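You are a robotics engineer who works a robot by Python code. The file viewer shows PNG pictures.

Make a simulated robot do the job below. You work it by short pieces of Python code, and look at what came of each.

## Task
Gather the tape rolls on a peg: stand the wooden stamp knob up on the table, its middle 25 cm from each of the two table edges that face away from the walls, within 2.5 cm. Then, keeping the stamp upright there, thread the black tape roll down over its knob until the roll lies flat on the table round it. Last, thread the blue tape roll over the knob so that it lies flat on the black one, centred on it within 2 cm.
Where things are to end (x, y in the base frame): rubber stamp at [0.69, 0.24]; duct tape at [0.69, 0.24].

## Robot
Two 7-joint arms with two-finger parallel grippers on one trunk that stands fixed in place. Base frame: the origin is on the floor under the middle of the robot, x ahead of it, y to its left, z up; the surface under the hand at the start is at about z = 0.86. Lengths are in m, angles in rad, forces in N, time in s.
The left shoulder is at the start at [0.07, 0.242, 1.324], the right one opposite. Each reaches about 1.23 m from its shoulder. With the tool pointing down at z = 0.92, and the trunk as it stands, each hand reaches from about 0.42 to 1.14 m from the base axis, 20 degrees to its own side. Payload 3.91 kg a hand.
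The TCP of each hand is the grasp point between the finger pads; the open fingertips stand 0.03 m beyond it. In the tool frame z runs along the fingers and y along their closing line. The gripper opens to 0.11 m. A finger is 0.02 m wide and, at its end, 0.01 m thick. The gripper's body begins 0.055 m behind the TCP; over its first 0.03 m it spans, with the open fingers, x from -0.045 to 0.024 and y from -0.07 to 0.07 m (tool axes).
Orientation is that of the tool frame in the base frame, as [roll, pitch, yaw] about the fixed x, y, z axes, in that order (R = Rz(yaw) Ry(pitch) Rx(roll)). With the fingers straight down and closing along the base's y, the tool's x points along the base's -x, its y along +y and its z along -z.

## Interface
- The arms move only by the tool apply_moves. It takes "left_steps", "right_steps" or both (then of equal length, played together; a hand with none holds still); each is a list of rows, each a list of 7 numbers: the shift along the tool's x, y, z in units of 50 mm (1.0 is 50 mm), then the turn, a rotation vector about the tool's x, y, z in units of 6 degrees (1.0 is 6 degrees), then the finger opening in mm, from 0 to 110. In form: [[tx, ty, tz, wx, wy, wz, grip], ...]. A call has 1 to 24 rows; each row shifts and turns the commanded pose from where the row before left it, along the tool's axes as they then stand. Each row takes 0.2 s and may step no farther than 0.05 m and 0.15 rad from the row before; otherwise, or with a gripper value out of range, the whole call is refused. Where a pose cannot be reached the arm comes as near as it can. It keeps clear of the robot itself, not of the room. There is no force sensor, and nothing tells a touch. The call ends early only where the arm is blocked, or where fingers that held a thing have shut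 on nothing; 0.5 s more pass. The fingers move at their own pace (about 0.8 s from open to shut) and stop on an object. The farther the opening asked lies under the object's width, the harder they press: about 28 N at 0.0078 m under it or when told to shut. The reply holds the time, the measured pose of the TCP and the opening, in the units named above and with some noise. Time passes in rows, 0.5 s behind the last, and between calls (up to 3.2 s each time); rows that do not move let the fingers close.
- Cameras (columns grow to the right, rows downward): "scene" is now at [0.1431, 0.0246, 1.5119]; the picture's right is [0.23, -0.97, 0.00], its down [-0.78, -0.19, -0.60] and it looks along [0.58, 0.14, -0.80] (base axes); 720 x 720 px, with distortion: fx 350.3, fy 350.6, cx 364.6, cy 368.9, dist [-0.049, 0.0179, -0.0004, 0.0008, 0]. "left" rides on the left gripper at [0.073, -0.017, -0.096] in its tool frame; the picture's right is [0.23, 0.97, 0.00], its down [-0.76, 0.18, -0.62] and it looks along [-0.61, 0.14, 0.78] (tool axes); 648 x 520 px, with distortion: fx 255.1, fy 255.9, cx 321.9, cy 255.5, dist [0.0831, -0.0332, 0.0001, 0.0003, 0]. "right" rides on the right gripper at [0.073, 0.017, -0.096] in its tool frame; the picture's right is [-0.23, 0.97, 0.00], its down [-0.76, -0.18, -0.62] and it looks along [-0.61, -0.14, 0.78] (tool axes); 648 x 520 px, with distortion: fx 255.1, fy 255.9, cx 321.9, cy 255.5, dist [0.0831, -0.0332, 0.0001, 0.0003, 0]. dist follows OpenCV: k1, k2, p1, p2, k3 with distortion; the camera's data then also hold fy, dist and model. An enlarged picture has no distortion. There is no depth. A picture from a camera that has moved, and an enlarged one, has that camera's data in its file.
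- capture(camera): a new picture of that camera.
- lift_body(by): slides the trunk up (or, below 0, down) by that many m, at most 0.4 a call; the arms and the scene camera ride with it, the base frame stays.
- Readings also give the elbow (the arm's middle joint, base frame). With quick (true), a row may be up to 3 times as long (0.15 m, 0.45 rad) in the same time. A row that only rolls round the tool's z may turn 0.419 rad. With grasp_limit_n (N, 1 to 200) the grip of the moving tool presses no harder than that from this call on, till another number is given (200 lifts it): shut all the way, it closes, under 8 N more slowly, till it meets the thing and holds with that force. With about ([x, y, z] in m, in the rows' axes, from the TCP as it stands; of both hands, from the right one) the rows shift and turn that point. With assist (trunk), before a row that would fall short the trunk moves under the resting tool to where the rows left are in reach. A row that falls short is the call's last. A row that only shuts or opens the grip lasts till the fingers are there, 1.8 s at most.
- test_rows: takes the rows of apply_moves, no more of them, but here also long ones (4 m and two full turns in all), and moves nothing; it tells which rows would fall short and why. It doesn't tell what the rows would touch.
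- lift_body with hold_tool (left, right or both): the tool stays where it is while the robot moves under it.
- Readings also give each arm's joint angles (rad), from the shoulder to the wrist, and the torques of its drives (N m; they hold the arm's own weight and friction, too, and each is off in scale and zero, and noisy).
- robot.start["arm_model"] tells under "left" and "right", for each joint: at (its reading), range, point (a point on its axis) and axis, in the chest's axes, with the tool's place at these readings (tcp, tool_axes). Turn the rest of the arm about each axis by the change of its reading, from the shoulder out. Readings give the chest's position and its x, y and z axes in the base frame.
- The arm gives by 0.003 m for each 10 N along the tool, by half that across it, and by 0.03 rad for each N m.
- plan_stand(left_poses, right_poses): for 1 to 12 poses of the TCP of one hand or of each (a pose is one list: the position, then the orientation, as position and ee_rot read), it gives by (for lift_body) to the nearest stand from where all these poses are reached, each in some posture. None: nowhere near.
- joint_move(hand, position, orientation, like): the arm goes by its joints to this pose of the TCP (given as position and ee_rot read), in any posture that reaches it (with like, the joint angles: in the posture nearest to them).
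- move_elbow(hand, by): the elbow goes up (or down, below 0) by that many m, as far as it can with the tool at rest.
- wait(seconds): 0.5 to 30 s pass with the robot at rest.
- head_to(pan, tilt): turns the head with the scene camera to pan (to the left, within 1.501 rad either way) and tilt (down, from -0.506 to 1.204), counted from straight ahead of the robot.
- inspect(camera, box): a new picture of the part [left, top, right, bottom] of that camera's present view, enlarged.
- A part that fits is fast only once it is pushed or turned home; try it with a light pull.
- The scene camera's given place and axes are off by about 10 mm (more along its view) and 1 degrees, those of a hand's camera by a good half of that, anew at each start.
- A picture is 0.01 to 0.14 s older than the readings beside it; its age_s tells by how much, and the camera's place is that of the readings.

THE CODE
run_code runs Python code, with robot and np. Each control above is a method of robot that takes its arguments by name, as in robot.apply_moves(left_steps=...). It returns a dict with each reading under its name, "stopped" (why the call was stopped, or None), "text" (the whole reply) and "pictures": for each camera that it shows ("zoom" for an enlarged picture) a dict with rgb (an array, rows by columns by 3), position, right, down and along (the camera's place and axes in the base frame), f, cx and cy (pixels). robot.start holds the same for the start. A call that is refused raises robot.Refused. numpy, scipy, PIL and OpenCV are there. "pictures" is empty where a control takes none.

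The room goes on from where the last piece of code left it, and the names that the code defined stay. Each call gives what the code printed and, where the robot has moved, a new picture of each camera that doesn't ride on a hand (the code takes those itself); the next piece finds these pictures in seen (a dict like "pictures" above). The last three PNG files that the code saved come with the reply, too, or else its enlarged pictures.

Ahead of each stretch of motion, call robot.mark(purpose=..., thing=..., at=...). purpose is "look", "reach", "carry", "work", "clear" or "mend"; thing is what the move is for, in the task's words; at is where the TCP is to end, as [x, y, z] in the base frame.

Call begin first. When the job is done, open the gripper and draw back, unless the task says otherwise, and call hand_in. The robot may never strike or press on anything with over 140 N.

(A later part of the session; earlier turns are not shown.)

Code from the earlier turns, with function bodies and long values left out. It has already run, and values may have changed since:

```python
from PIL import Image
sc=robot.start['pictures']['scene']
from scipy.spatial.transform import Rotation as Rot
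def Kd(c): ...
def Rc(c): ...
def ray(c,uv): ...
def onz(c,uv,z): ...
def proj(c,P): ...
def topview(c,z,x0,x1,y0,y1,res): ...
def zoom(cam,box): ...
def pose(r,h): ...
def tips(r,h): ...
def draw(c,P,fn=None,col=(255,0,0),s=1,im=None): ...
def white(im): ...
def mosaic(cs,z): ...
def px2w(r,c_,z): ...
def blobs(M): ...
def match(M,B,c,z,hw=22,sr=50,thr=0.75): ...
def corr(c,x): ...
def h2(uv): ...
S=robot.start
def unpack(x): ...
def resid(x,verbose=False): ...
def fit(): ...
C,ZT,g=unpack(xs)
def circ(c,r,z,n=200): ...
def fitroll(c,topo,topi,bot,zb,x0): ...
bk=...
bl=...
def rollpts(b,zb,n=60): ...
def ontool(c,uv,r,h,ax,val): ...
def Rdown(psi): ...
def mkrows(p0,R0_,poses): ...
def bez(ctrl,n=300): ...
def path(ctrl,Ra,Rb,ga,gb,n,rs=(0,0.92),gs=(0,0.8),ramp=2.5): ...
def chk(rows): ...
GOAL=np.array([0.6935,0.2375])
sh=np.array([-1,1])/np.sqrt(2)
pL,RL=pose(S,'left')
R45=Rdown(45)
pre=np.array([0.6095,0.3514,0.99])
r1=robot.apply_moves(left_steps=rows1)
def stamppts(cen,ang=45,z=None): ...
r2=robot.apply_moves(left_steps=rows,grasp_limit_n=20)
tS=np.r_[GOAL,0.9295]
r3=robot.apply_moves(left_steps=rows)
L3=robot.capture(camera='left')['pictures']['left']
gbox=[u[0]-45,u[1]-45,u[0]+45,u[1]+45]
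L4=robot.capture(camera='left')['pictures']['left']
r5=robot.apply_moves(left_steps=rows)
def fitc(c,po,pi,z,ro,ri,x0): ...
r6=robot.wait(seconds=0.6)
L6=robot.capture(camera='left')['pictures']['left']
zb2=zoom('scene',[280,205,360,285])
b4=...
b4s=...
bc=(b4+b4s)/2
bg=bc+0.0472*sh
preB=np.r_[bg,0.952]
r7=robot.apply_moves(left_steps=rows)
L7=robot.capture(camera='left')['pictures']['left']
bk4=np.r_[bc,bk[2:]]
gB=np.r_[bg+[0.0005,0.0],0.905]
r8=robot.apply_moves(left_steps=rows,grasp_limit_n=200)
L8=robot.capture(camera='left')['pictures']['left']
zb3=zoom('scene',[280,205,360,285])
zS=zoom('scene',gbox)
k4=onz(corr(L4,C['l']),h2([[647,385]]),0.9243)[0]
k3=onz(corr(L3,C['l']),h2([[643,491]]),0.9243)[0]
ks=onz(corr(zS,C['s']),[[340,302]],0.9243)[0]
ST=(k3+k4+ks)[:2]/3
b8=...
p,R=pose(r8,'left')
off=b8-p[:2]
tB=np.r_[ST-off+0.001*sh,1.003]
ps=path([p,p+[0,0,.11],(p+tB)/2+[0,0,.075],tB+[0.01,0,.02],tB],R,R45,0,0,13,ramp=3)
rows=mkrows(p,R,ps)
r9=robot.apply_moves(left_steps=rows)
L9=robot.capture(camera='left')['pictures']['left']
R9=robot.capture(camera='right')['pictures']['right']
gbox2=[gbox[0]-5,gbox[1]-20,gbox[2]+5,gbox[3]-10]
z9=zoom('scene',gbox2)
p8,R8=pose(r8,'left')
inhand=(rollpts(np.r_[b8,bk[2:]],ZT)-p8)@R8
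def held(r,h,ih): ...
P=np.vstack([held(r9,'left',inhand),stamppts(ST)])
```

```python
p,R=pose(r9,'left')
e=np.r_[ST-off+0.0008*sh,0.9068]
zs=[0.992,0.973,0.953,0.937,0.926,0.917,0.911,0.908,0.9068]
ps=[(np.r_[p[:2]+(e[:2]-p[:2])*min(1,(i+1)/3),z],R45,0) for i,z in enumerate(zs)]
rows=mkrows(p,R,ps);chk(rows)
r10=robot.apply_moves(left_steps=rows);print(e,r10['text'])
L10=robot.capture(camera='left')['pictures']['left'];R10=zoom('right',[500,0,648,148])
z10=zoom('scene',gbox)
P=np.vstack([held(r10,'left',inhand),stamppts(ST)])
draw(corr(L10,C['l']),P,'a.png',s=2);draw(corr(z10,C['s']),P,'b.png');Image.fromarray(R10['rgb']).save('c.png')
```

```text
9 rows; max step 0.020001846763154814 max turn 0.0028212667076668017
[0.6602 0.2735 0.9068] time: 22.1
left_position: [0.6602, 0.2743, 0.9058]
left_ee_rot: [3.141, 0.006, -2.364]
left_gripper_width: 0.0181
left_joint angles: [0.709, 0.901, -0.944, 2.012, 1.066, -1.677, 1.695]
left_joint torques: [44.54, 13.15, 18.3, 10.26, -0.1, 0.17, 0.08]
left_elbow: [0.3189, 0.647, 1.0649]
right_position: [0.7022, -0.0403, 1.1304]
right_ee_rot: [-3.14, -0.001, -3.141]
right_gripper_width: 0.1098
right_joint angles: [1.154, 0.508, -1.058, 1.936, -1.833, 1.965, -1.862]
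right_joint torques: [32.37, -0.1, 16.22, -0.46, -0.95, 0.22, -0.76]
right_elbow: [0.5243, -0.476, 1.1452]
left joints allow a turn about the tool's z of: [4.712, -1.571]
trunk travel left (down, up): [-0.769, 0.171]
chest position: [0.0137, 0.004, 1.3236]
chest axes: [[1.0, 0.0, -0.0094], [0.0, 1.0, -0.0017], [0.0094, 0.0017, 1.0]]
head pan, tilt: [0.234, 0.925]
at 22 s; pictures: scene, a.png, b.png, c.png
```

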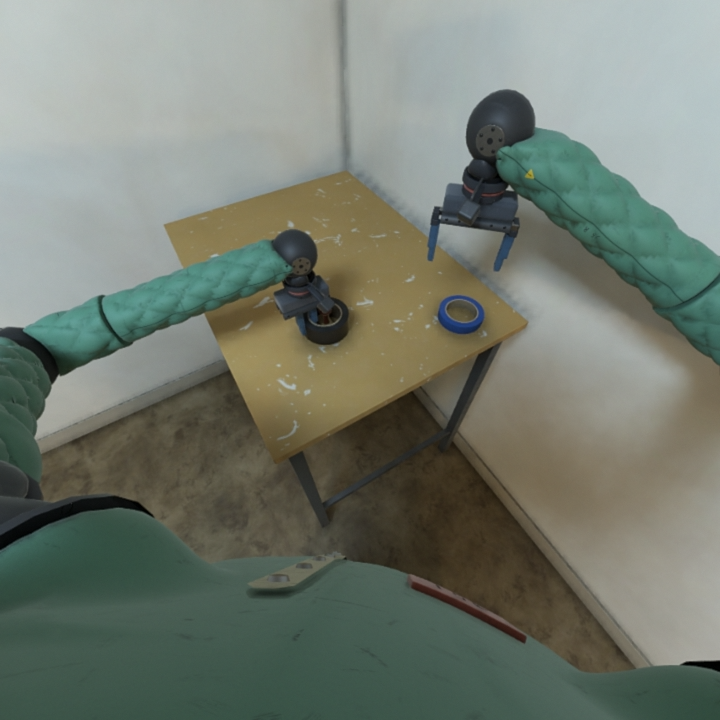

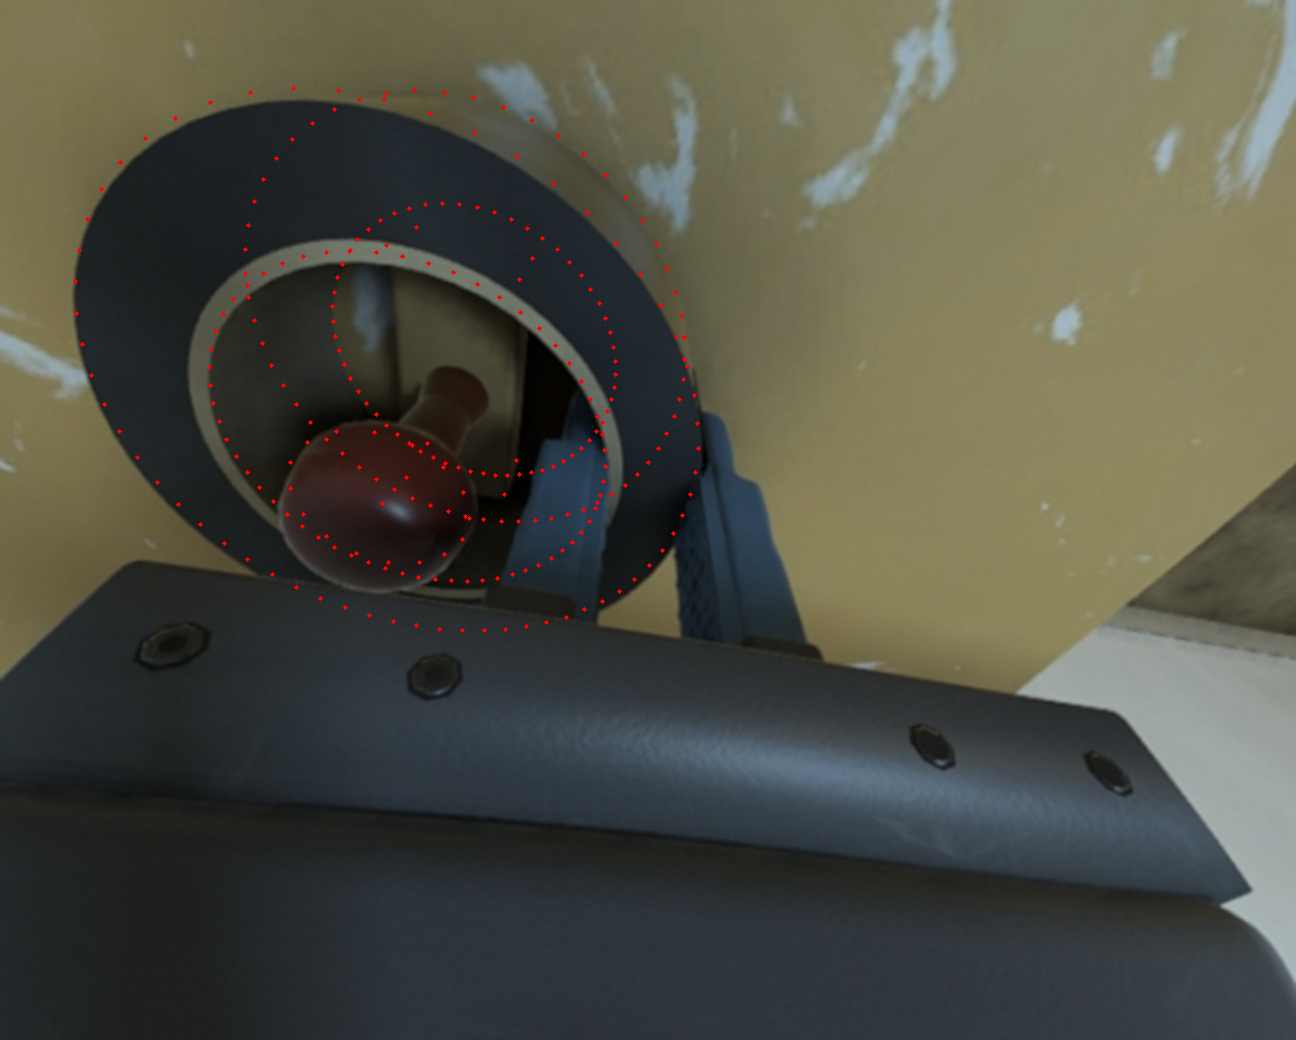

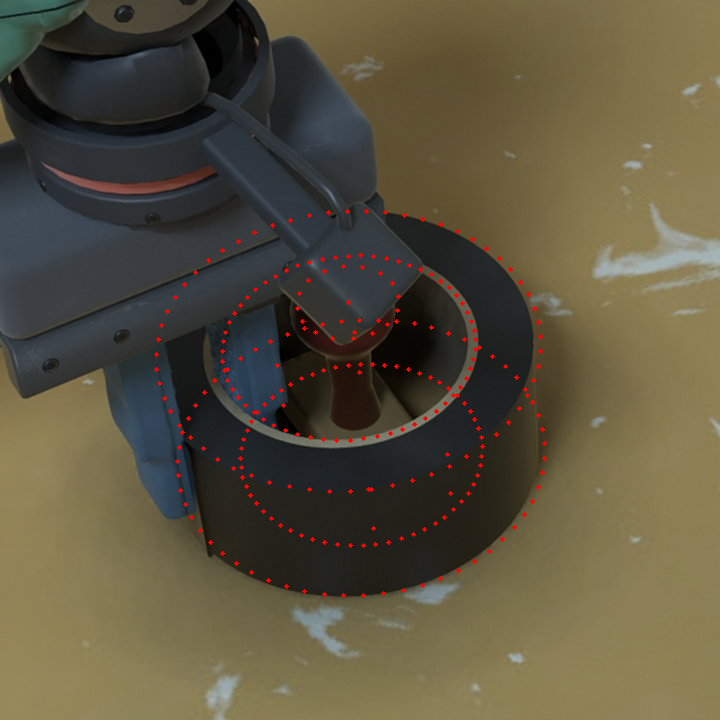

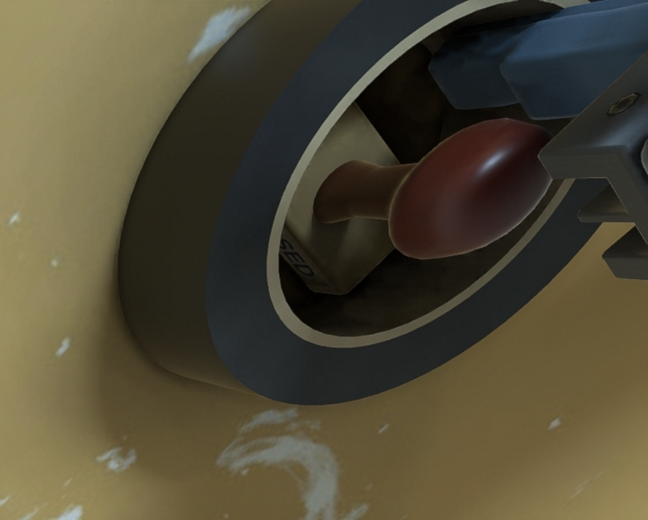

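```python
p,R=pose(r10,'left')
park=np.array([0.61,0.46,1.04])
robot.mark(purpose='clear',thing='black tape roll',at=park.tolist())
ps=[(p,R,29)]+[(p+[0,0,d],R,29) for d in (0.012,0.036,0.066)]
a=p+[0,0,0.066]
Pb=bez([a,a+[0,0,0.055],park+[0.02,-0.08,0],park]);s=np.r_[0,np.cumsum(np.linalg.norm(np.diff(Pb,axis=0),axis=1))]
v=np.array([.9,1,1,1,1,.7,.3]);f=np.cumsum(v)/v.sum()*s[-1]
ps+=[(np.array([np.interp(x,s,Pb[:,k]) for k in range(3)]),R,29) for x in f]
rows=mkrows(p,R,ps);rows[0][:6]=[0.]*6;chk(rows)
r11=robot.apply_moves(left_steps=rows);print(r11['text'])
z11=zoom('scene',gbox);Image.fromarray(z11['rgb']).save('a.png')
R11=zoom('right',[500,0,648,148]);Image.fromarray(R11['rgb']).save('b.png')
```

```text
11 rows; max step 0.03724083026169257 max turn 0.0
time: 24.9
left_position: [0.6092, 0.4612, 1.0405]
left_ee_rot: [3.14, 0.002, -2.363]
left_gripper_width: 0.029
left_joint angles: [0.7, 1.3, -0.764, 2.112, 1.36, -1.632, 1.492]
left_joint torques: [32.07, 19.14, 18.02, 4.92, -0.23, 0.05, 0.22]
left_elbow: [0.1991, 0.7577, 1.2105]
right_position: [0.7026, -0.041, 1.1301]
right_ee_rot: [-3.14, -0.001, -3.141]
right_gripper_width: 0.1098
right_joint angles: [1.154, 0.51, -1.056, 1.932, -1.833, 1.963, -1.868]
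right_joint torques: [31.66, -0.57, 16.86, 1.78, -0.75, 0.11, -0.82]
right_elbow: [0.5257, -0.4794, 1.1416]
left joints allow a turn about the tool's z of: [4.363, -1.571]
trunk travel left (down, up): [-0.769, 0.171]
chest position: [0.0107, 0.0044, 1.3224]
chest axes: [[1.0, -0.0001, -0.0083], [0.0001, 1.0, -0.0029], [0.0083, 0.0029, 1.0]]
head pan, tilt: [0.234, 0.925]
at 25 s; pictures: scene, a.png, b.png
```

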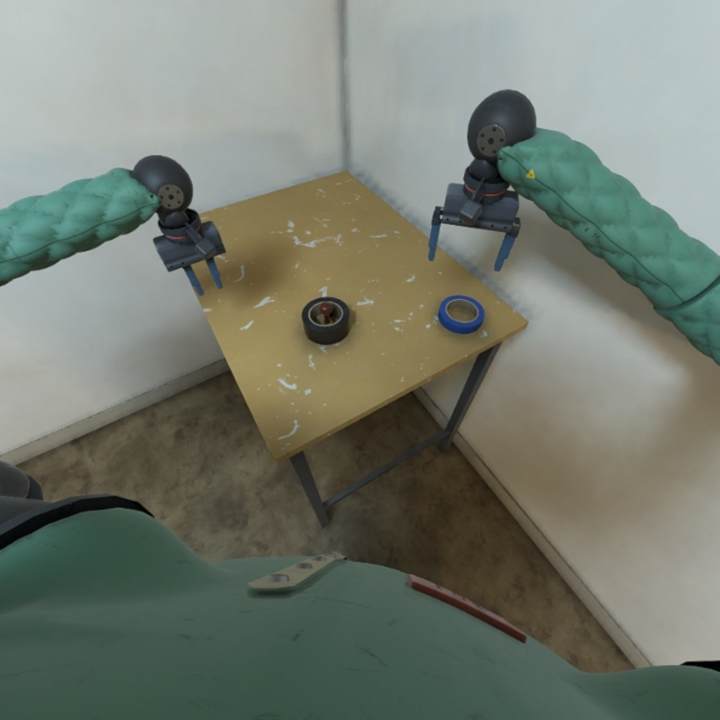

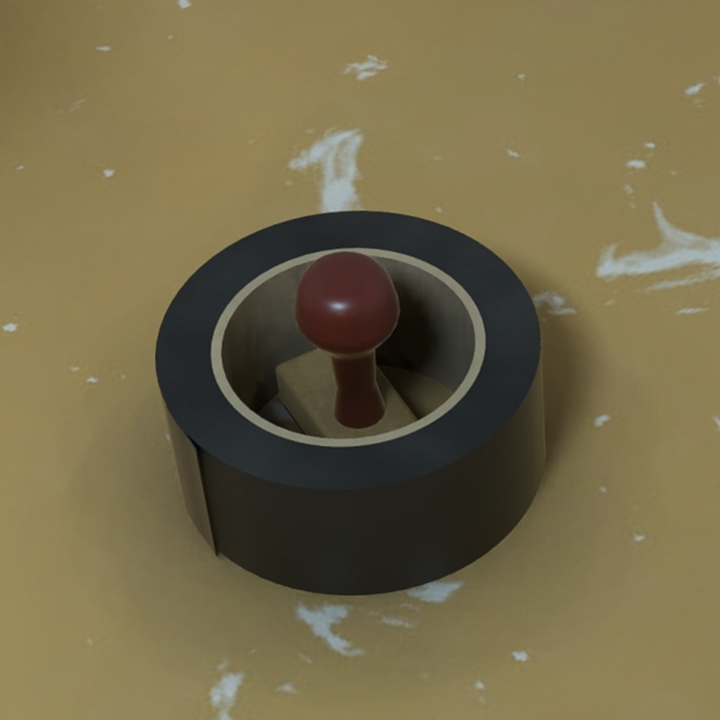

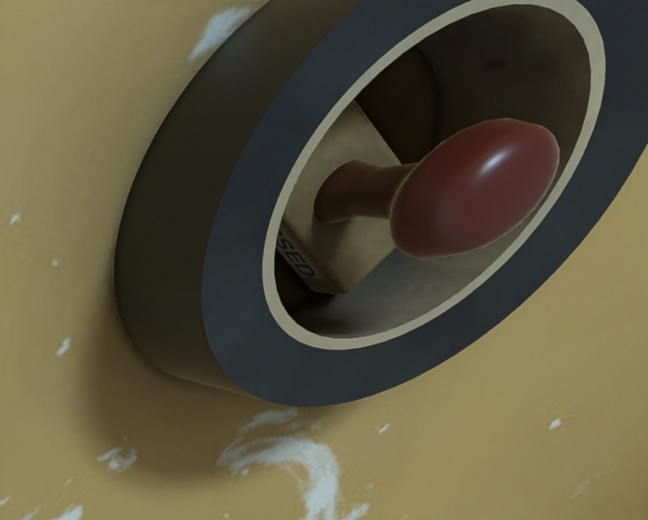

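```python
c=corr(z11,C['s'])
bkf=fitroll(c,[(155,357),(357,211),(541,340),(335,489),(197,444)],[(221,354),(475,341),(340,438)],[(350,595),(217,553),(545,450)],ZT,[.69,.24,.055,.038,.05])
print('knob',onz(c,[[347,303]],.9243))
AM=robot.start['arm_model']
def fk(h,q,r):
    m=AM[h];R=np.eye(3);t=np.zeros(3);pts=[];axs=[]
    for i in range(7):
        a=np.array(m['axis'][i]);a/=np.linalg.norm(a);p=np.array(m['point'][i])
        pts.append(R@p+t);axs.append(R@a)
        Ri=Rot.from_rotvec(a*(q[i]-m['at'][i])).as_matrix()
        t=R@(p-Ri@p)+t;R=R@Ri
    Cx=np.array(r['chest axes']).T;c0=np.array(r['chest position'])
    return Cx@(R@np.array(m['tcp'])+t)+c0,Cx@R@np.array(m['tool_axes']).T,np.array(pts)@Cx.T+c0,np.array(axs)@Cx.T
def sim(h,r,poses,show=True):
    q=np.array(r[h+'_joint angles'],float);p0,R0_=pose(r,h)
    for P,Q,_ in poses:
        for it in range(20):
            p,R,pts,axs=fk(h,q,r)
            J=np.vstack([np.cross(axs,p-pts).T,axs.T]);e=np.r_[P-p,Rot.from_matrix(Q@R.T).as_rotvec()]
            q+=np.linalg.pinv(J)@e*0.3
        if show: print(P,'elbow',pts[3],'wall',round((1.115-pts[3][0]+pts[3][1])/1.414,3),q)
    return q,pts[3]
print(sim('left',S,path([pL,pL+[0,-0.13,0],pre+[0,0,0.09],pre],RL,R45,110,56,11),False),r1['left_joint angles'],r1['left_elbow'])
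for ra,rb in ((r1,r2),(r2,r3),(r3,r5),(r8,r9),(r9,r10),(r10,r11)):
    print(sim('left',ra,path([pose(ra,'left')[0],pose(rb,'left')[0]],R45,R45,0,0,10),False)[1],rb['left_elbow'])
pR,RR=pose(r11,'right')
for psi,side in ((0,-1),(0,1),(-30,-1),(30,1)):
    Q=Rdown(psi);gp=bl[:2]+side*0.0465*Q[:2,1];print(psi,side,gp)
    e=np.r_[gp,0.895]
    sim('right',r11,path([pR,pR+[0.02,-0.01,-0.08],e+[0,0,.12],e],RR,Q,110,40,7)+path([e,np.r_[ST+side*0.0465*Q[:2,1],0.99]],Q,Q,0,0,4))
```

```text
[0.6922 0.2402 0.0573 0.0377 0.0482] 0.0006874909835790921
knob [[0.6938 0.2395 0.9243]]
(array([ 0.4471,  0.9204, -0.4823,  2.1307,  1.0903, -1.9098,  1.5617]), array([0.2465, 0.6618, 1.0301])) [0.595, 1.063, -0.702, 2.164, 1.197, -1.761, 1.648] [0.2539, 0.7039, 1.1043]
[0.2468 0.6932 1.0821] [0.2428, 0.6978, 1.0856]
[0.3541 0.5934 1.0249] [0.359, 0.6056, 1.0444]
[0.4655 0.5538 1.1246] [0.4563, 0.5724, 1.1345]
[0.344  0.6501 1.0946] [0.3419, 0.6562, 1.0998]
[0.3259 0.6456 1.0656] [0.3189, 0.647, 1.0649]
[0.2044 0.755  1.2096] [0.1991, 0.7577, 1.2105]
0 -1 [ 0.8044 -0.1256]
[ 0.7079 -0.0442  1.1132] elbow [ 0.5214 -0.4766  1.1344] wall 0.083 [ 1.1394  0.5065 -1.0741  1.8939 -1.8595  1.9386 -1.903 ]
[ 0.7253 -0.0571  1.0792] elbow [ 0.5118 -0.4855  1.1234] wall 0.083 [ 1.1119  0.5254 -1.0931  1.8568 -1.9003  1.8924 -1.96  ]
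[ 0.7541 -0.0811  1.0374] elbow [ 0.5005 -0.4971  1.1133] wall 0.083 [ 1.0836  0.5501 -1.1119  1.7892 -1.9441  1.8296 -2.0477]
[ 0.7811 -0.1047  0.9942] elbow [ 0.4909 -0.5043  1.103 ] wall 0.085 [ 1.0564  0.5658 -1.1297  1.7144 -1.9821  1.7643 -2.13  ]
[ 0.7993 -0.121   0.9438] elbow [ 0.4821 -0.5056  1.0884] wall 0.09 [ 1.0221  0.5691 -1.1511  1.6435 -2.0213  1.6943 -2.1933]
[ 0.804  -0.1253  0.9085] elbow [ 0.4766 -0.5033  1.0764] wall 0.096 [ 0.9954  0.5647 -1.167   1.6057 -2.0478  1.6491 -2.2186]
[ 0.8044 -0.1256  0.895 ] elbow [ 0.4744 -0.5019  1.0715] wall 0.098 [ 0.9848  0.5618 -1.1733  1.5933 -2.0579  1.6326 -2.225 ]
[ 0.7862 -0.0727  0.9108] elbow [ 0.4887 -0.474   1.0677] wall 0.108 [ 0.9951  0.5043 -1.1825  1.6273 -2.0653  1.6724 -2.1433]
[0.7453 0.0465 0.9465] elbow [ 0.5208 -0.395   1.063 ] wall 0.141 [ 1.0224  0.3487 -1.2039  1.6582 -2.0765  1.7544 -1.9759]
[0.709  0.1524 0.9781] elbow [ 0.5429 -0.3088  1.0662] wall 0.186 [ 1.05    0.1867 -1.2226  1.6325 -2.0824  1.8127 -1.8506]
[0.6954 0.1921 0.99  ] elbow [ 0.5484 -0.2736  1.0697] wall 0.207 [ 1.0612  0.1216 -1.229   1.6099 -2.0843  1.8298 -1.8103]
0 1 [ 0.8044 -0.0326]
[ 0.7076 -0.0427  1.114 ] elbow [ 0.5221 -0.4753  1.1346] wall 0.083 [ 1.1404  0.5039 -1.0743  1.8936 -1.859   1.9397 -1.9008]
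[ 0.7248 -0.044   1.0799] elbow [ 0.5173 -0.4748  1.1229] wall 0.087 [ 1.1163  0.5037 -1.0985  1.8487 -1.9033  1.8953 -1.9466]
[ 0.7549 -0.0414  1.0363] elbow [ 0.5162 -0.4656  1.1103] wall 0.094 [ 1.0944  0.4859 -1.1294  1.7602 -1.9567  1.8343 -2.013 ]
[ 0.7825 -0.037   0.9913] elbow [ 0.5162 -0.4524  1.0974] wall 0.104 [ 1.0734  0.46   -1.1583  1.6662 -2.0035  1.7715 -2.0727]
[ 0.7998 -0.0336  0.9414] elbow [ 0.513  -0.4407  1.0811] wall 0.114 [ 1.0439  0.4376 -1.1862  1.5868 -2.0465  1.7059 -2.1182]
[ 0.804  -0.0327  0.9077] elbow [ 0.5085 -0.4357  1.069 ] wall 0.121 [ 1.0199  0.428  -1.2034  1.5485 -2.0725  1.664  -2.1384]
[ 0.8044 -0.0326  0.895 ] elbow [ 0.5063 -0.4343  1.0643] wall 0.123 [ 1.0102  0.4254 -1.2097  1.5365 -2.082   1.6486 -2.1444]
[0.7862 0.0203 0.9108] elbow [ 0.5186 -0.401   1.0628] wall 0.138 [ 1.0209  0.3608 -1.2184  1.5525 -2.0883  1.6837 -2.072 ]
[0.7453 0.1395 0.9465] elbow [ 0.5418 -0.3124  1.0652] wall 0.184 [ 1.0484  0.1937 -1.2372  1.5423 -2.0984  1.7513 -1.9293]
[0.709  0.2454 0.9781] elbow [ 0.5523 -0.2213  1.0763] wall 0.241 [ 1.0768  0.0254 -1.2519  1.4791 -2.1049  1.7933 -1.8299]
[0.6954 0.2851 0.99  ] elbow [ 0.5528 -0.185   1.0832] wall 0.267 [ 1.0887 -0.0416 -1.2565  1.4418 -2.1072  1.8037 -1.8003]
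-30 -1 [ 0.7811 -0.1194]
[ 0.7074 -0.0439  1.1138] elbow [ 0.5213 -0.4759  1.1334] wall 0.083 [ 1.1373  0.5051 -1.0706  1.8951 -1.8606  1.942  -1.8654]
[ 0.7216 -0.0559  1.0798] elbow [ 0.5108 -0.4838  1.1191] wall 0.085 [ 1.1022  0.5217 -1.0817  1.8649 -1.9057  1.9033 -1.8353]
[ 0.7446 -0.0788  1.0368] elbow [ 0.4965 -0.4955  1.1034] wall 0.087 [ 1.0599  0.546  -1.0888  1.8116 -1.9581  1.8497 -1.8014]
[ 0.765  -0.101   0.9922] elbow [ 0.483  -0.5035  1.0876] wall 0.091 [ 1.0174  0.563  -1.0936  1.7531 -2.0066  1.7934 -1.762 ]
[ 0.7777 -0.1155  0.942 ] elbow [ 0.4703 -0.5053  1.0684] wall 0.099 [ 0.9693  0.567  -1.1009  1.6967 -2.057   1.7336 -1.7054]
[ 0.7809 -0.1191  0.9079] elbow [ 0.4627 -0.5032  1.0548] wall 0.105 [ 0.9374  0.5628 -1.1092  1.6641 -2.0892  1.694  -1.6744]
[ 0.7811 -0.1194  0.895 ] elbow [ 0.4603 -0.5021  1.0503] wall 0.108 [ 0.9272  0.5608 -1.1156  1.6526 -2.0995  1.6777 -1.6806]
[ 0.7629 -0.0664  0.9108] elbow [ 0.4752 -0.4723  1.0454] wall 0.118 [ 0.9382  0.4995 -1.1273  1.6837 -2.1078  1.7199 -1.5998]
[0.7221 0.0527 0.9465] elbow [ 0.5079 -0.3893  1.0389] wall 0.154 [ 0.967   0.3366 -1.1553  1.7083 -2.1218  1.8061 -1.4342]
[0.6858 0.1586 0.9781] elbow [ 0.5299 -0.3001  1.0416] wall 0.202 [ 0.9958  0.1695 -1.1799  1.6771 -2.131   1.8662 -1.31  ]
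[0.6721 0.1983 0.99  ] elbow [ 0.5352 -0.264   1.0453] wall 0.223 [ 1.0073  0.1029 -1.1885  1.6525 -2.1342  1.8834 -1.2702]
30 1 [ 0.7811 -0.0388]
[ 0.7071 -0.0427  1.1145] elbow [ 0.5223 -0.476   1.1359] wall 0.083 [ 1.1432  0.5053 -1.077   1.8948 -1.8562  1.9379 -1.9359]
[ 0.7212 -0.0448  1.0807] elbow [ 0.5171 -0.4782  1.1263] wall 0.085 [ 1.123   0.5108 -1.1082  1.8582 -1.8943  1.8892 -2.0582]
[ 0.7452 -0.0441  1.0356] elbow [ 0.5143 -0.4742  1.1156] wall 0.089 [ 1.1037  0.5039 -1.1509  1.7865 -1.9404  1.8209 -2.2286]
[ 0.766  -0.0415  0.9892] elbow [ 0.5128 -0.4666  1.1044] wall 0.096 [ 1.0849  0.4896 -1.193   1.7114 -1.98    1.7515 -2.3908]
[ 0.7781 -0.0394  0.9398] elbow [ 0.5092 -0.4599  1.0909] wall 0.103 [ 1.0605  0.477  -1.2348  1.6481 -2.0151  1.6809 -2.5397]
[ 0.7809 -0.0389  0.9072] elbow [ 0.5054 -0.4565  1.0807] wall 0.108 [ 1.0405  0.4708 -1.2592  1.6151 -2.0372  1.6374 -2.6111]
[ 0.7811 -0.0388  0.895 ] elbow [ 0.5034 -0.4552  1.0759] wall 0.111 [ 1.0308  0.4683 -1.2655  1.604  -2.047   1.623  -2.6166]
[0.7629 0.0141 0.9108] elbow [ 0.5173 -0.4213  1.0739] wall 0.125 [ 1.0418  0.4013 -1.2728  1.6195 -2.0522  1.659  -2.5422]
[0.7221 0.1332 0.9465] elbow [ 0.5439 -0.3306  1.0747] wall 0.17 [ 1.0693  0.2287 -1.2883  1.6086 -2.0588  1.7294 -2.3951]
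[0.6858 0.2391 0.9781] elbow [ 0.5567 -0.2373  1.0841] wall 0.227 [ 1.0965  0.056  -1.2998  1.5454 -2.0616  1.7747 -2.2926]
[0.6721 0.2788 0.99  ] elbow [ 0.5578 -0.2002  1.0902] wall 0.252 [ 1.1076 -0.0124 -1.3033  1.5084 -2.0625  1.7865 -2.2621]
at 25 s; pictures: none, as the robot has not moved
```

```python
zw=corr(zoom('scene',[430,420,670,660]),C['s'])
P=np.array([[x,x-d,0] for d in (1.10,) for x in np.arange(0.2,0.9,0.03)]+[[x,x-1.12,0.08] for x in np.arange(0.2,0.9,0.06)])
draw(zw,P,'a.png')
zc_=corr(zoom('scene',[280,60,420,200]),C['s'])
P=np.array([[(s+d)/2,(s-d)/2,z] for s,d in ((1.93,1.115),) for z in np.arange(0.86,1.3,0.03)])
draw(zc_,P,'b.png')
def sim2(h,r,poses,lim=1.80,show=True):
    q=np.array(r[h+'_joint angles'],float);out=[]
    p_,R_,pts,_=fk(h,q,r);dp=pose(r,h)[0]-p_;de=np.array(r[h+'_elbow'])-pts[3]
    for P,Q,_ in poses:
        for it in range(40):
            p,R,pts,axs=fk(h,q,r)
            J=np.vstack([np.cross(axs,p-pts).T,axs.T]);e=np.r_[P-dp-p,Rot.from_matrix(Q@R.T).as_rotvec()]
            n=np.linalg.svd(J)[2][-1];ex=np.sign(q[5])*max(0,abs(q[5])-lim)
            q+=(np.linalg.pinv(J)@e-n*ex/n[5])*0.3
        el=pts[3]+de;out.append(round((1.115-el[0]+el[1])/1.414,3))
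    return el,np.array(out)
print(sim2('left',S,path([pL,pL+[0,-0.13,0],pre+[0,0,0.09],pre],RL,R45,110,56,11))[0],r1['left_elbow'])
p=pose(r2,'left')[0];print(sim2('left',r2,path([p,p+[0,0,.05],tS+[0,0,.06],tS],R45,R45,0,0,9))[0],r3['left_elbow'])
Q=Rdown(0);gp=bl[:2]+[0,0.0465];preU=np.r_[gp,0.935]
print('now',(1.115-0.5257-0.4794)/1.414)
for c1 in ([0.03,0,-0.06],[0.01,0.04,-0.07],[0.01,0.07,-0.06],[0.03,0.08,-0.06],[0.0,0.10,-0.05]):
    ps=path([pR,pR+c1,preU+[-0.01,0.01,.07],preU],RR,Q,110,44,7,ramp=1.5)
    print(c1,max(q[0][1] for q in ps),sim2('right',r11,ps)[1],sim2('right',r11,ps,lim=2.0)[1])
```

```text
[0.2572 0.7025 1.1072] [0.2539, 0.7039, 1.1043]
[0.3583 0.6081 1.0473] [0.359, 0.6056, 1.0444]
now 0.07772277227722776
[0.03, 0, -0.06] -0.02966702126482938 [0.056 0.061 0.066 0.072 0.079 0.085 0.087] [0.08  0.085 0.09  0.096 0.102 0.109 0.111]
[0.01, 0.04, -0.07] -0.01776906809481695 [0.058 0.065 0.07  0.075 0.08  0.084 0.086] [0.083 0.09  0.095 0.1   0.104 0.108 0.11 ]
[0.01, 0.07, -0.06] -0.005121999327769486 [0.059 0.068 0.073 0.077 0.08  0.084 0.086] [0.084 0.093 0.099 0.102 0.105 0.108 0.11 ]
[0.03, 0.08, -0.06] -0.000664043012488606 [0.059 0.069 0.075 0.078 0.081 0.084 0.086] [0.084 0.094 0.1   0.103 0.105 0.108 0.11 ]
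[0.0, 0.1, -0.05] 0.00741075596137105 [0.059 0.07  0.076 0.079 0.08  0.083 0.085] [0.085 0.097 0.103 0.104 0.106 0.108 0.11 ]
at 25 s; pictures: a.png, b.png
```

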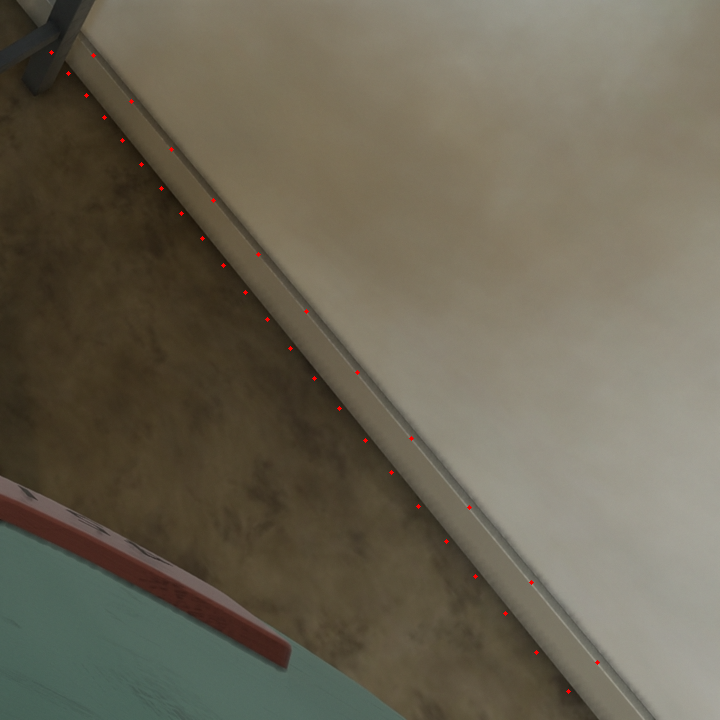

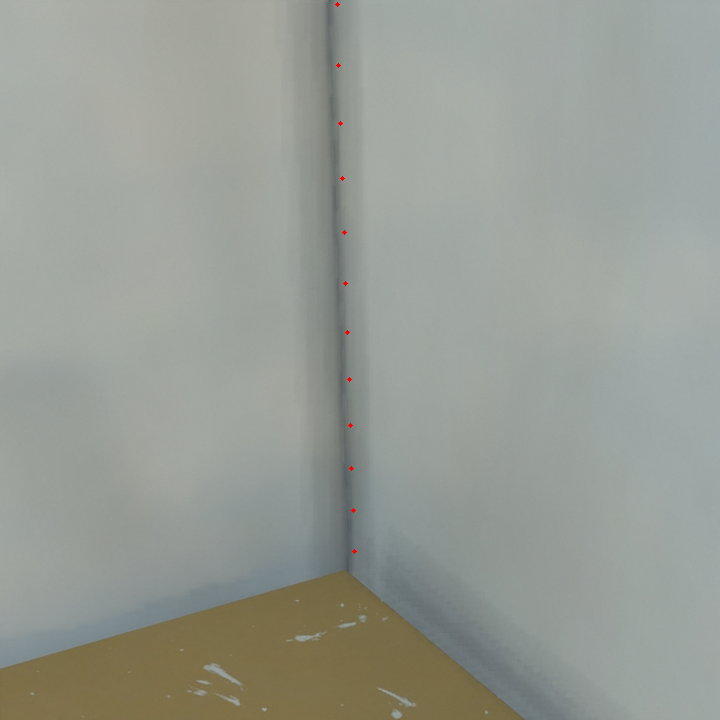

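```python
W=onz(zw,[(100,103),(300,345),(597,718)],0);print(W[:,0]-W[:,1]);W=onz(zw,[(85,35),(320,314),(655,715)],0.08);print(W[:,0]-W[:,1])
c13={**corr(zb2,C['s']),**{k:sc[k] for k in('f','fy','cx','cy','dist')}}
_,_,pts,_=fk('left',r6['left_joint angles'],r6);print(pts,proj(c13,pts))
def dline(o,d,a,b):
    n=np.cross(d,b-a);return abs((a-o)@n)/np.linalg.norm(n)
for uv in [(65,245),(85,241),(112,307),(125,288),(133,206),(170,248),(20,283),(80,370)]:
    d=ray(c13,[uv])[0];o=c13['position']
    print(uv,round(dline(o,d,pts[2],pts[3]),3),round(dline(o,d,pts[4],pts[5]),3),round(np.linalg.norm(np.cross(pts[3]-o,d)),3))
_,_,pts,_=fk('right',r11['right_joint angles'],r11);print(pts,(1.137-pts[:,0]+pts[:,1])/1.414)
ps=path([pR,pR+[0.01,0.07,-0.06],preU+[-0.01,0.01,.07],preU],RR,Q,110,44,7,ramp=1.5)
rowsU=mkrows(pR,RR,ps);chk(rowsU)
tp=ST+[0,0.0465]
more=[(np.array(w),Q,44) for w in [(*gp,0.895),(*gp,0.96),(*tp,1.0),(*tp,0.943),(*tp,1.0),(0.69,0.08,1.04)]]
print(robot.test_rows(right_steps=mkrows(pR,RR,ps+more))['text'])
```

```text
[1.1143 1.1199 1.1108]
[1.1368 1.1391 1.1378]
[[0.0744 0.1539 1.3243]
 [0.0744 0.2405 1.3244]
 [0.182  0.3462 1.2647]
 [0.4608 0.5702 1.135 ]
 [0.6239 0.5534 1.1332]
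 [0.9462 0.4513 1.164 ]
 [0.9467 0.4513 1.109 ]] [[   -34.1367    733.1743]
 [-10000.     -10000.    ]
 [   -35.4641    432.7836]
 [    78.4405    283.1864]
 [   145.7342    228.3397]
 [   260.3005    142.4663]
 [   265.5706    166.9604]]
(65, 245) 0.049 0.05 0.059
(85, 241) 0.033 0.039 0.069
(112, 307) 0.055 0.063 0.057
(125, 288) 0.061 0.054 0.064
(133, 206) 0.01 0.039 0.154
(170, 248) 0.124 0.05 0.153
(20, 283) 0.048 0.043 0.07
(80, 370) 0.05 0.104 0.142
[[ 0.0701 -0.1561  1.3231]
 [ 0.0701 -0.2428  1.323 ]
 [ 0.1995 -0.3219  1.2656]
 [ 0.5234 -0.4786  1.1419]
 [ 0.6016 -0.3445  1.195 ]
 [ 0.6926 -0.0448  1.3259]
 [ 0.6931 -0.0447  1.2709]] [0.6441 0.5828 0.4353 0.0955 0.135  0.2826 0.2824]
7 rows; max step 0.039720567661254244 max turn 0.0003612577479131123
every row is in reach
at 25 s; pictures: scene
```

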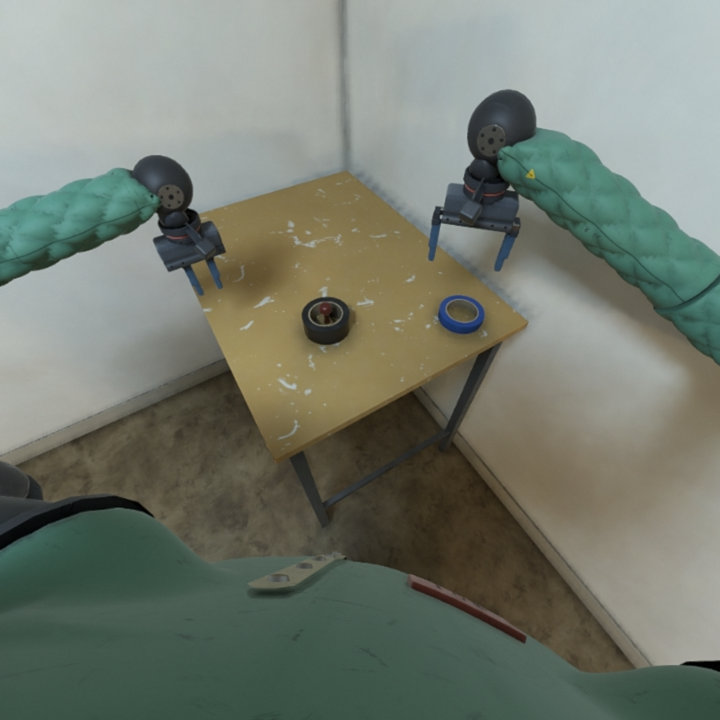

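```python
robot.mark(purpose='reach',thing='blue tape roll',at=[*gp.tolist(),0.895])
r12=robot.apply_moves(right_steps=rowsU);print(preU,r12['text'])
R12=robot.capture(camera='right')['pictures']['right'];z12=zoom('scene',[410,265,500,355])
draw(corr(R12,C['r']),rollpts(bl,ZT),'a.png',s=2);draw(corr(z12,C['s']),np.vstack([rollpts(bl,ZT),tips(r12,'right')]),'b.png')
```

```text
[ 0.8044 -0.0326  0.935 ] time: 27.3
left_position: [0.6112, 0.4607, 1.039]
left_ee_rot: [3.14, 0.003, -2.363]
left_gripper_width: 0.029
left_joint angles: [0.7, 1.302, -0.763, 2.114, 1.361, -1.632, 1.492]
left_joint torques: [30.9, 20.05, 17.29, 4.71, 0.02, 0.08, 0.2]
left_elbow: [0.1992, 0.7583, 1.2117]
right_position: [0.8045, -0.0312, 0.9364]
right_ee_rot: [3.14, -0.001, 3.14]
right_gripper_width: 0.0443
right_joint angles: [1.173, 0.48, -1.372, 1.606, -1.927, 1.581, -2.054]
right_joint torques: [35.07, -0.41, 19.42, 0.72, -0.79, 0.2, -0.49]
right_elbow: [0.5305, -0.4584, 1.1352]
right joints allow a turn about the tool's z of: [5.411, -0.873]
trunk travel left (down, up): [-0.769, 0.171]
chest position: [0.0127, 0.0039, 1.3205]
chest axes: [[1.0, -0.0001, -0.0089], [0.0, 1.0, -0.0029], [0.0089, 0.0029, 1.0]]
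head pan, tilt: [0.234, 0.925]
at 27 s; pictures: scene, a.png, b.png
```

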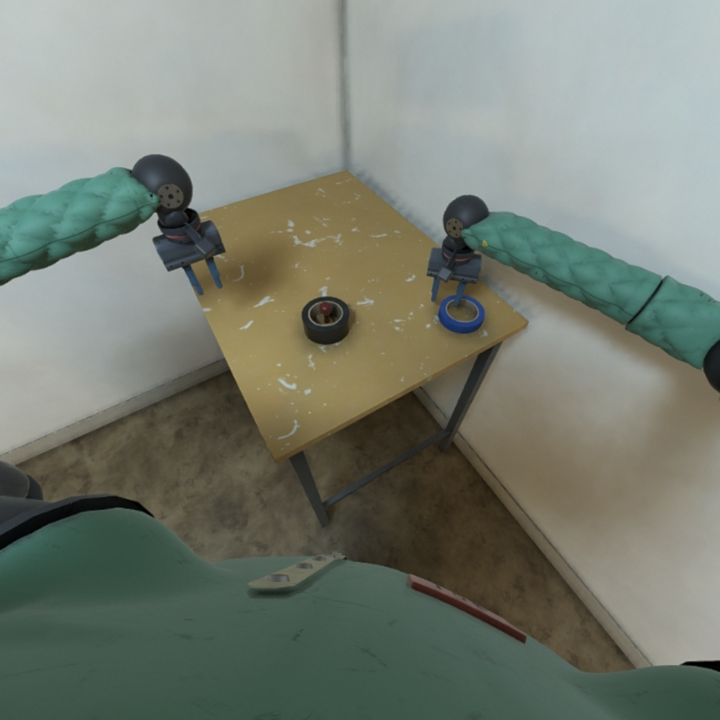

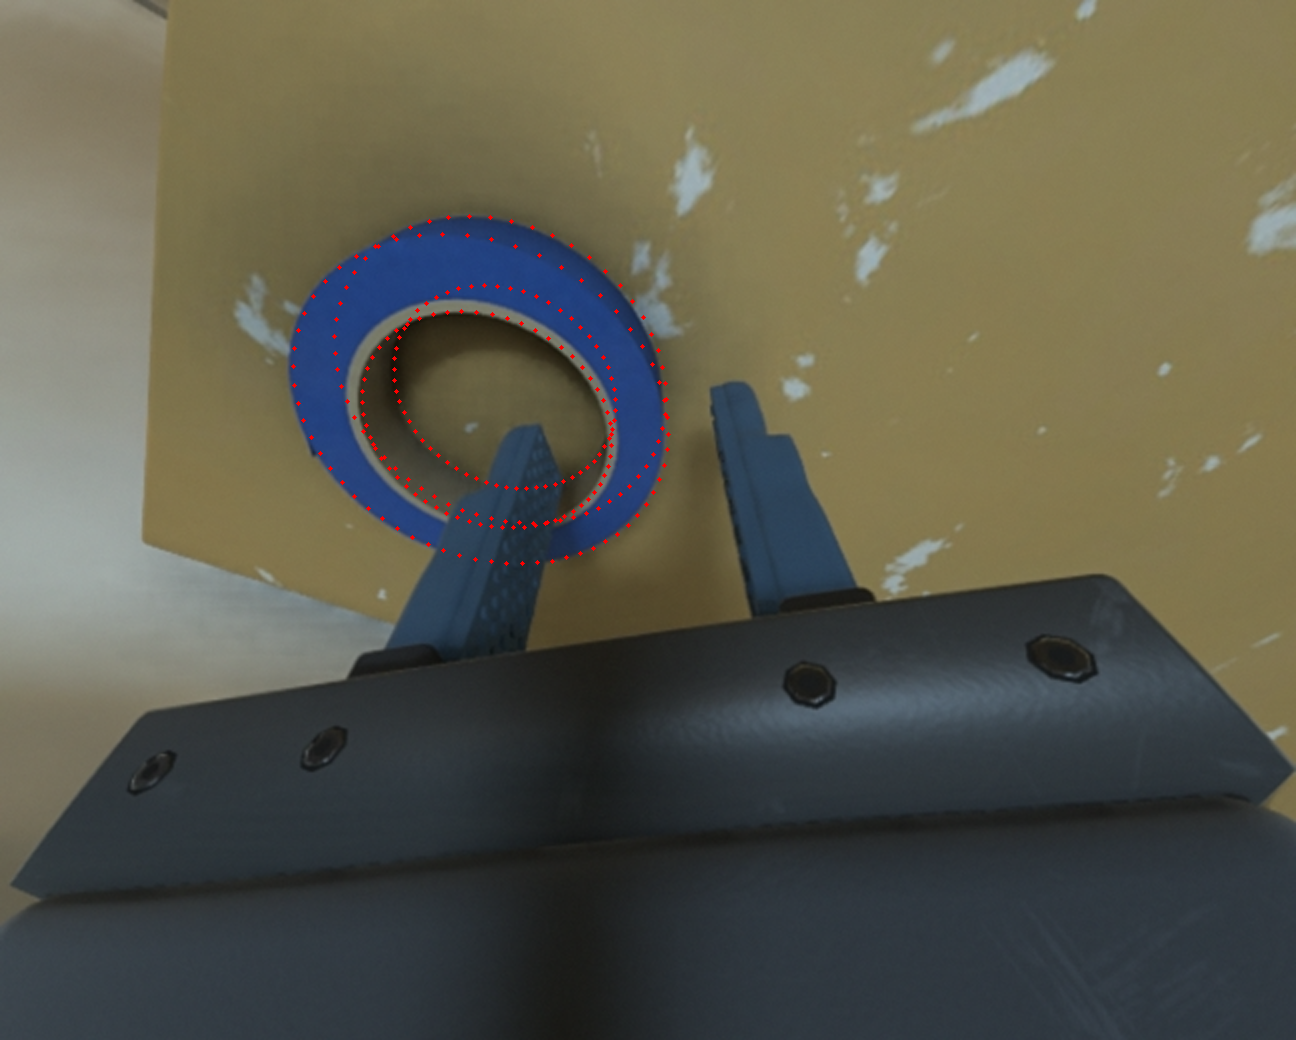

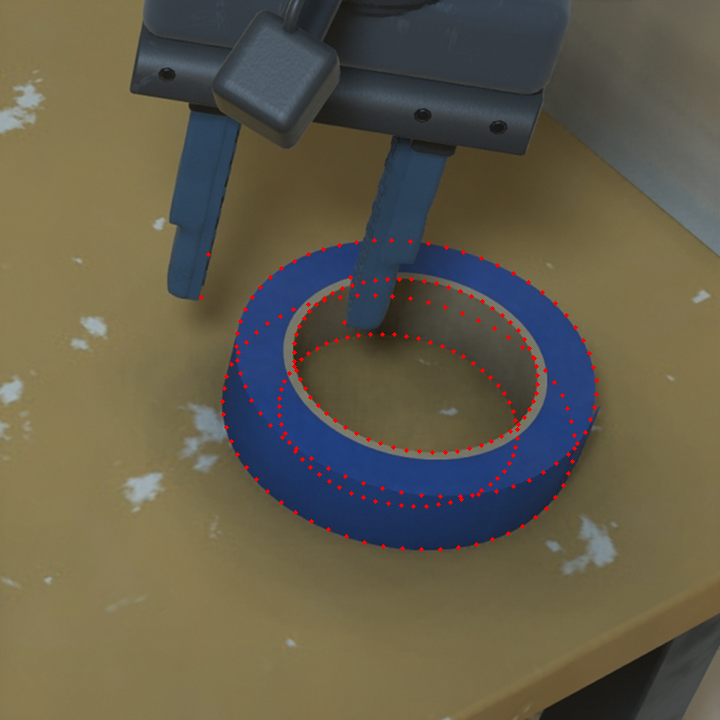

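```python
p,R=pose(r12,'right')
gU=np.r_[gp+[0,-0.0005],0.8945]
ps=path([p,gU],R,Q,44,36,3,ramp=1.5); ps.append((gU,Q,0))
rows=mkrows(p,R,ps);rows[-1][:6]=[0.]*6;chk(rows)
r13=robot.apply_moves(right_steps=rows);print(gU,r13['text'])
R13=robot.capture(camera='right')['pictures']['right'];z13=zoom('scene',[410,265,500,355]);zS=zoom('scene',gbox)
draw(corr(R13,C['r']),rollpts(bl,ZT),'a.png',s=2)
Image.fromarray(np.hstack([draw(corr(z13,C['s']),np.vstack([rollpts(bl,ZT),tips(r13,'right')])),draw(corr(zS,C['s']),rollpts(bkf,ZT))])).save('b.png')
```

```text
4 rows; max step 0.021694855646872298 max turn 0.0013858013104699972
[ 0.8044 -0.0331  0.8945] time: 28.7
left_position: [0.6108, 0.4607, 1.0392]
left_ee_rot: [3.14, 0.003, -2.363]
left_gripper_width: 0.029
left_joint angles: [0.7, 1.302, -0.763, 2.112, 1.361, -1.632, 1.492]
left_joint torques: [32.33, 18.7, 17.39, 4.39, -0.09, 0.14, 0.07]
left_elbow: [0.1992, 0.7583, 1.2117]
right_position: [0.8029, -0.0359, 0.8968]
right_ee_rot: [-3.141, 0.001, 3.14]
right_gripper_width: 0.0177
right_joint angles: [1.14, 0.48, -1.395, 1.578, -1.958, 1.536, -2.068]
right_joint torques: [34.16, -1.17, 19.42, 1.64, -0.88, -0.02, -0.57]
right_elbow: [0.5236, -0.4579, 1.1225]
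right joints allow a turn about the tool's z of: [5.411, -0.873]
trunk travel left (down, up): [-0.769, 0.171]
chest position: [0.0122, 0.0038, 1.3206]
chest axes: [[1.0, 0.0, -0.0085], [0.0, 1.0, -0.0028], [0.0085, 0.0028, 1.0]]
head pan, tilt: [0.234, 0.925]
at 29 s; pictures: scene, a.png, b.png
```

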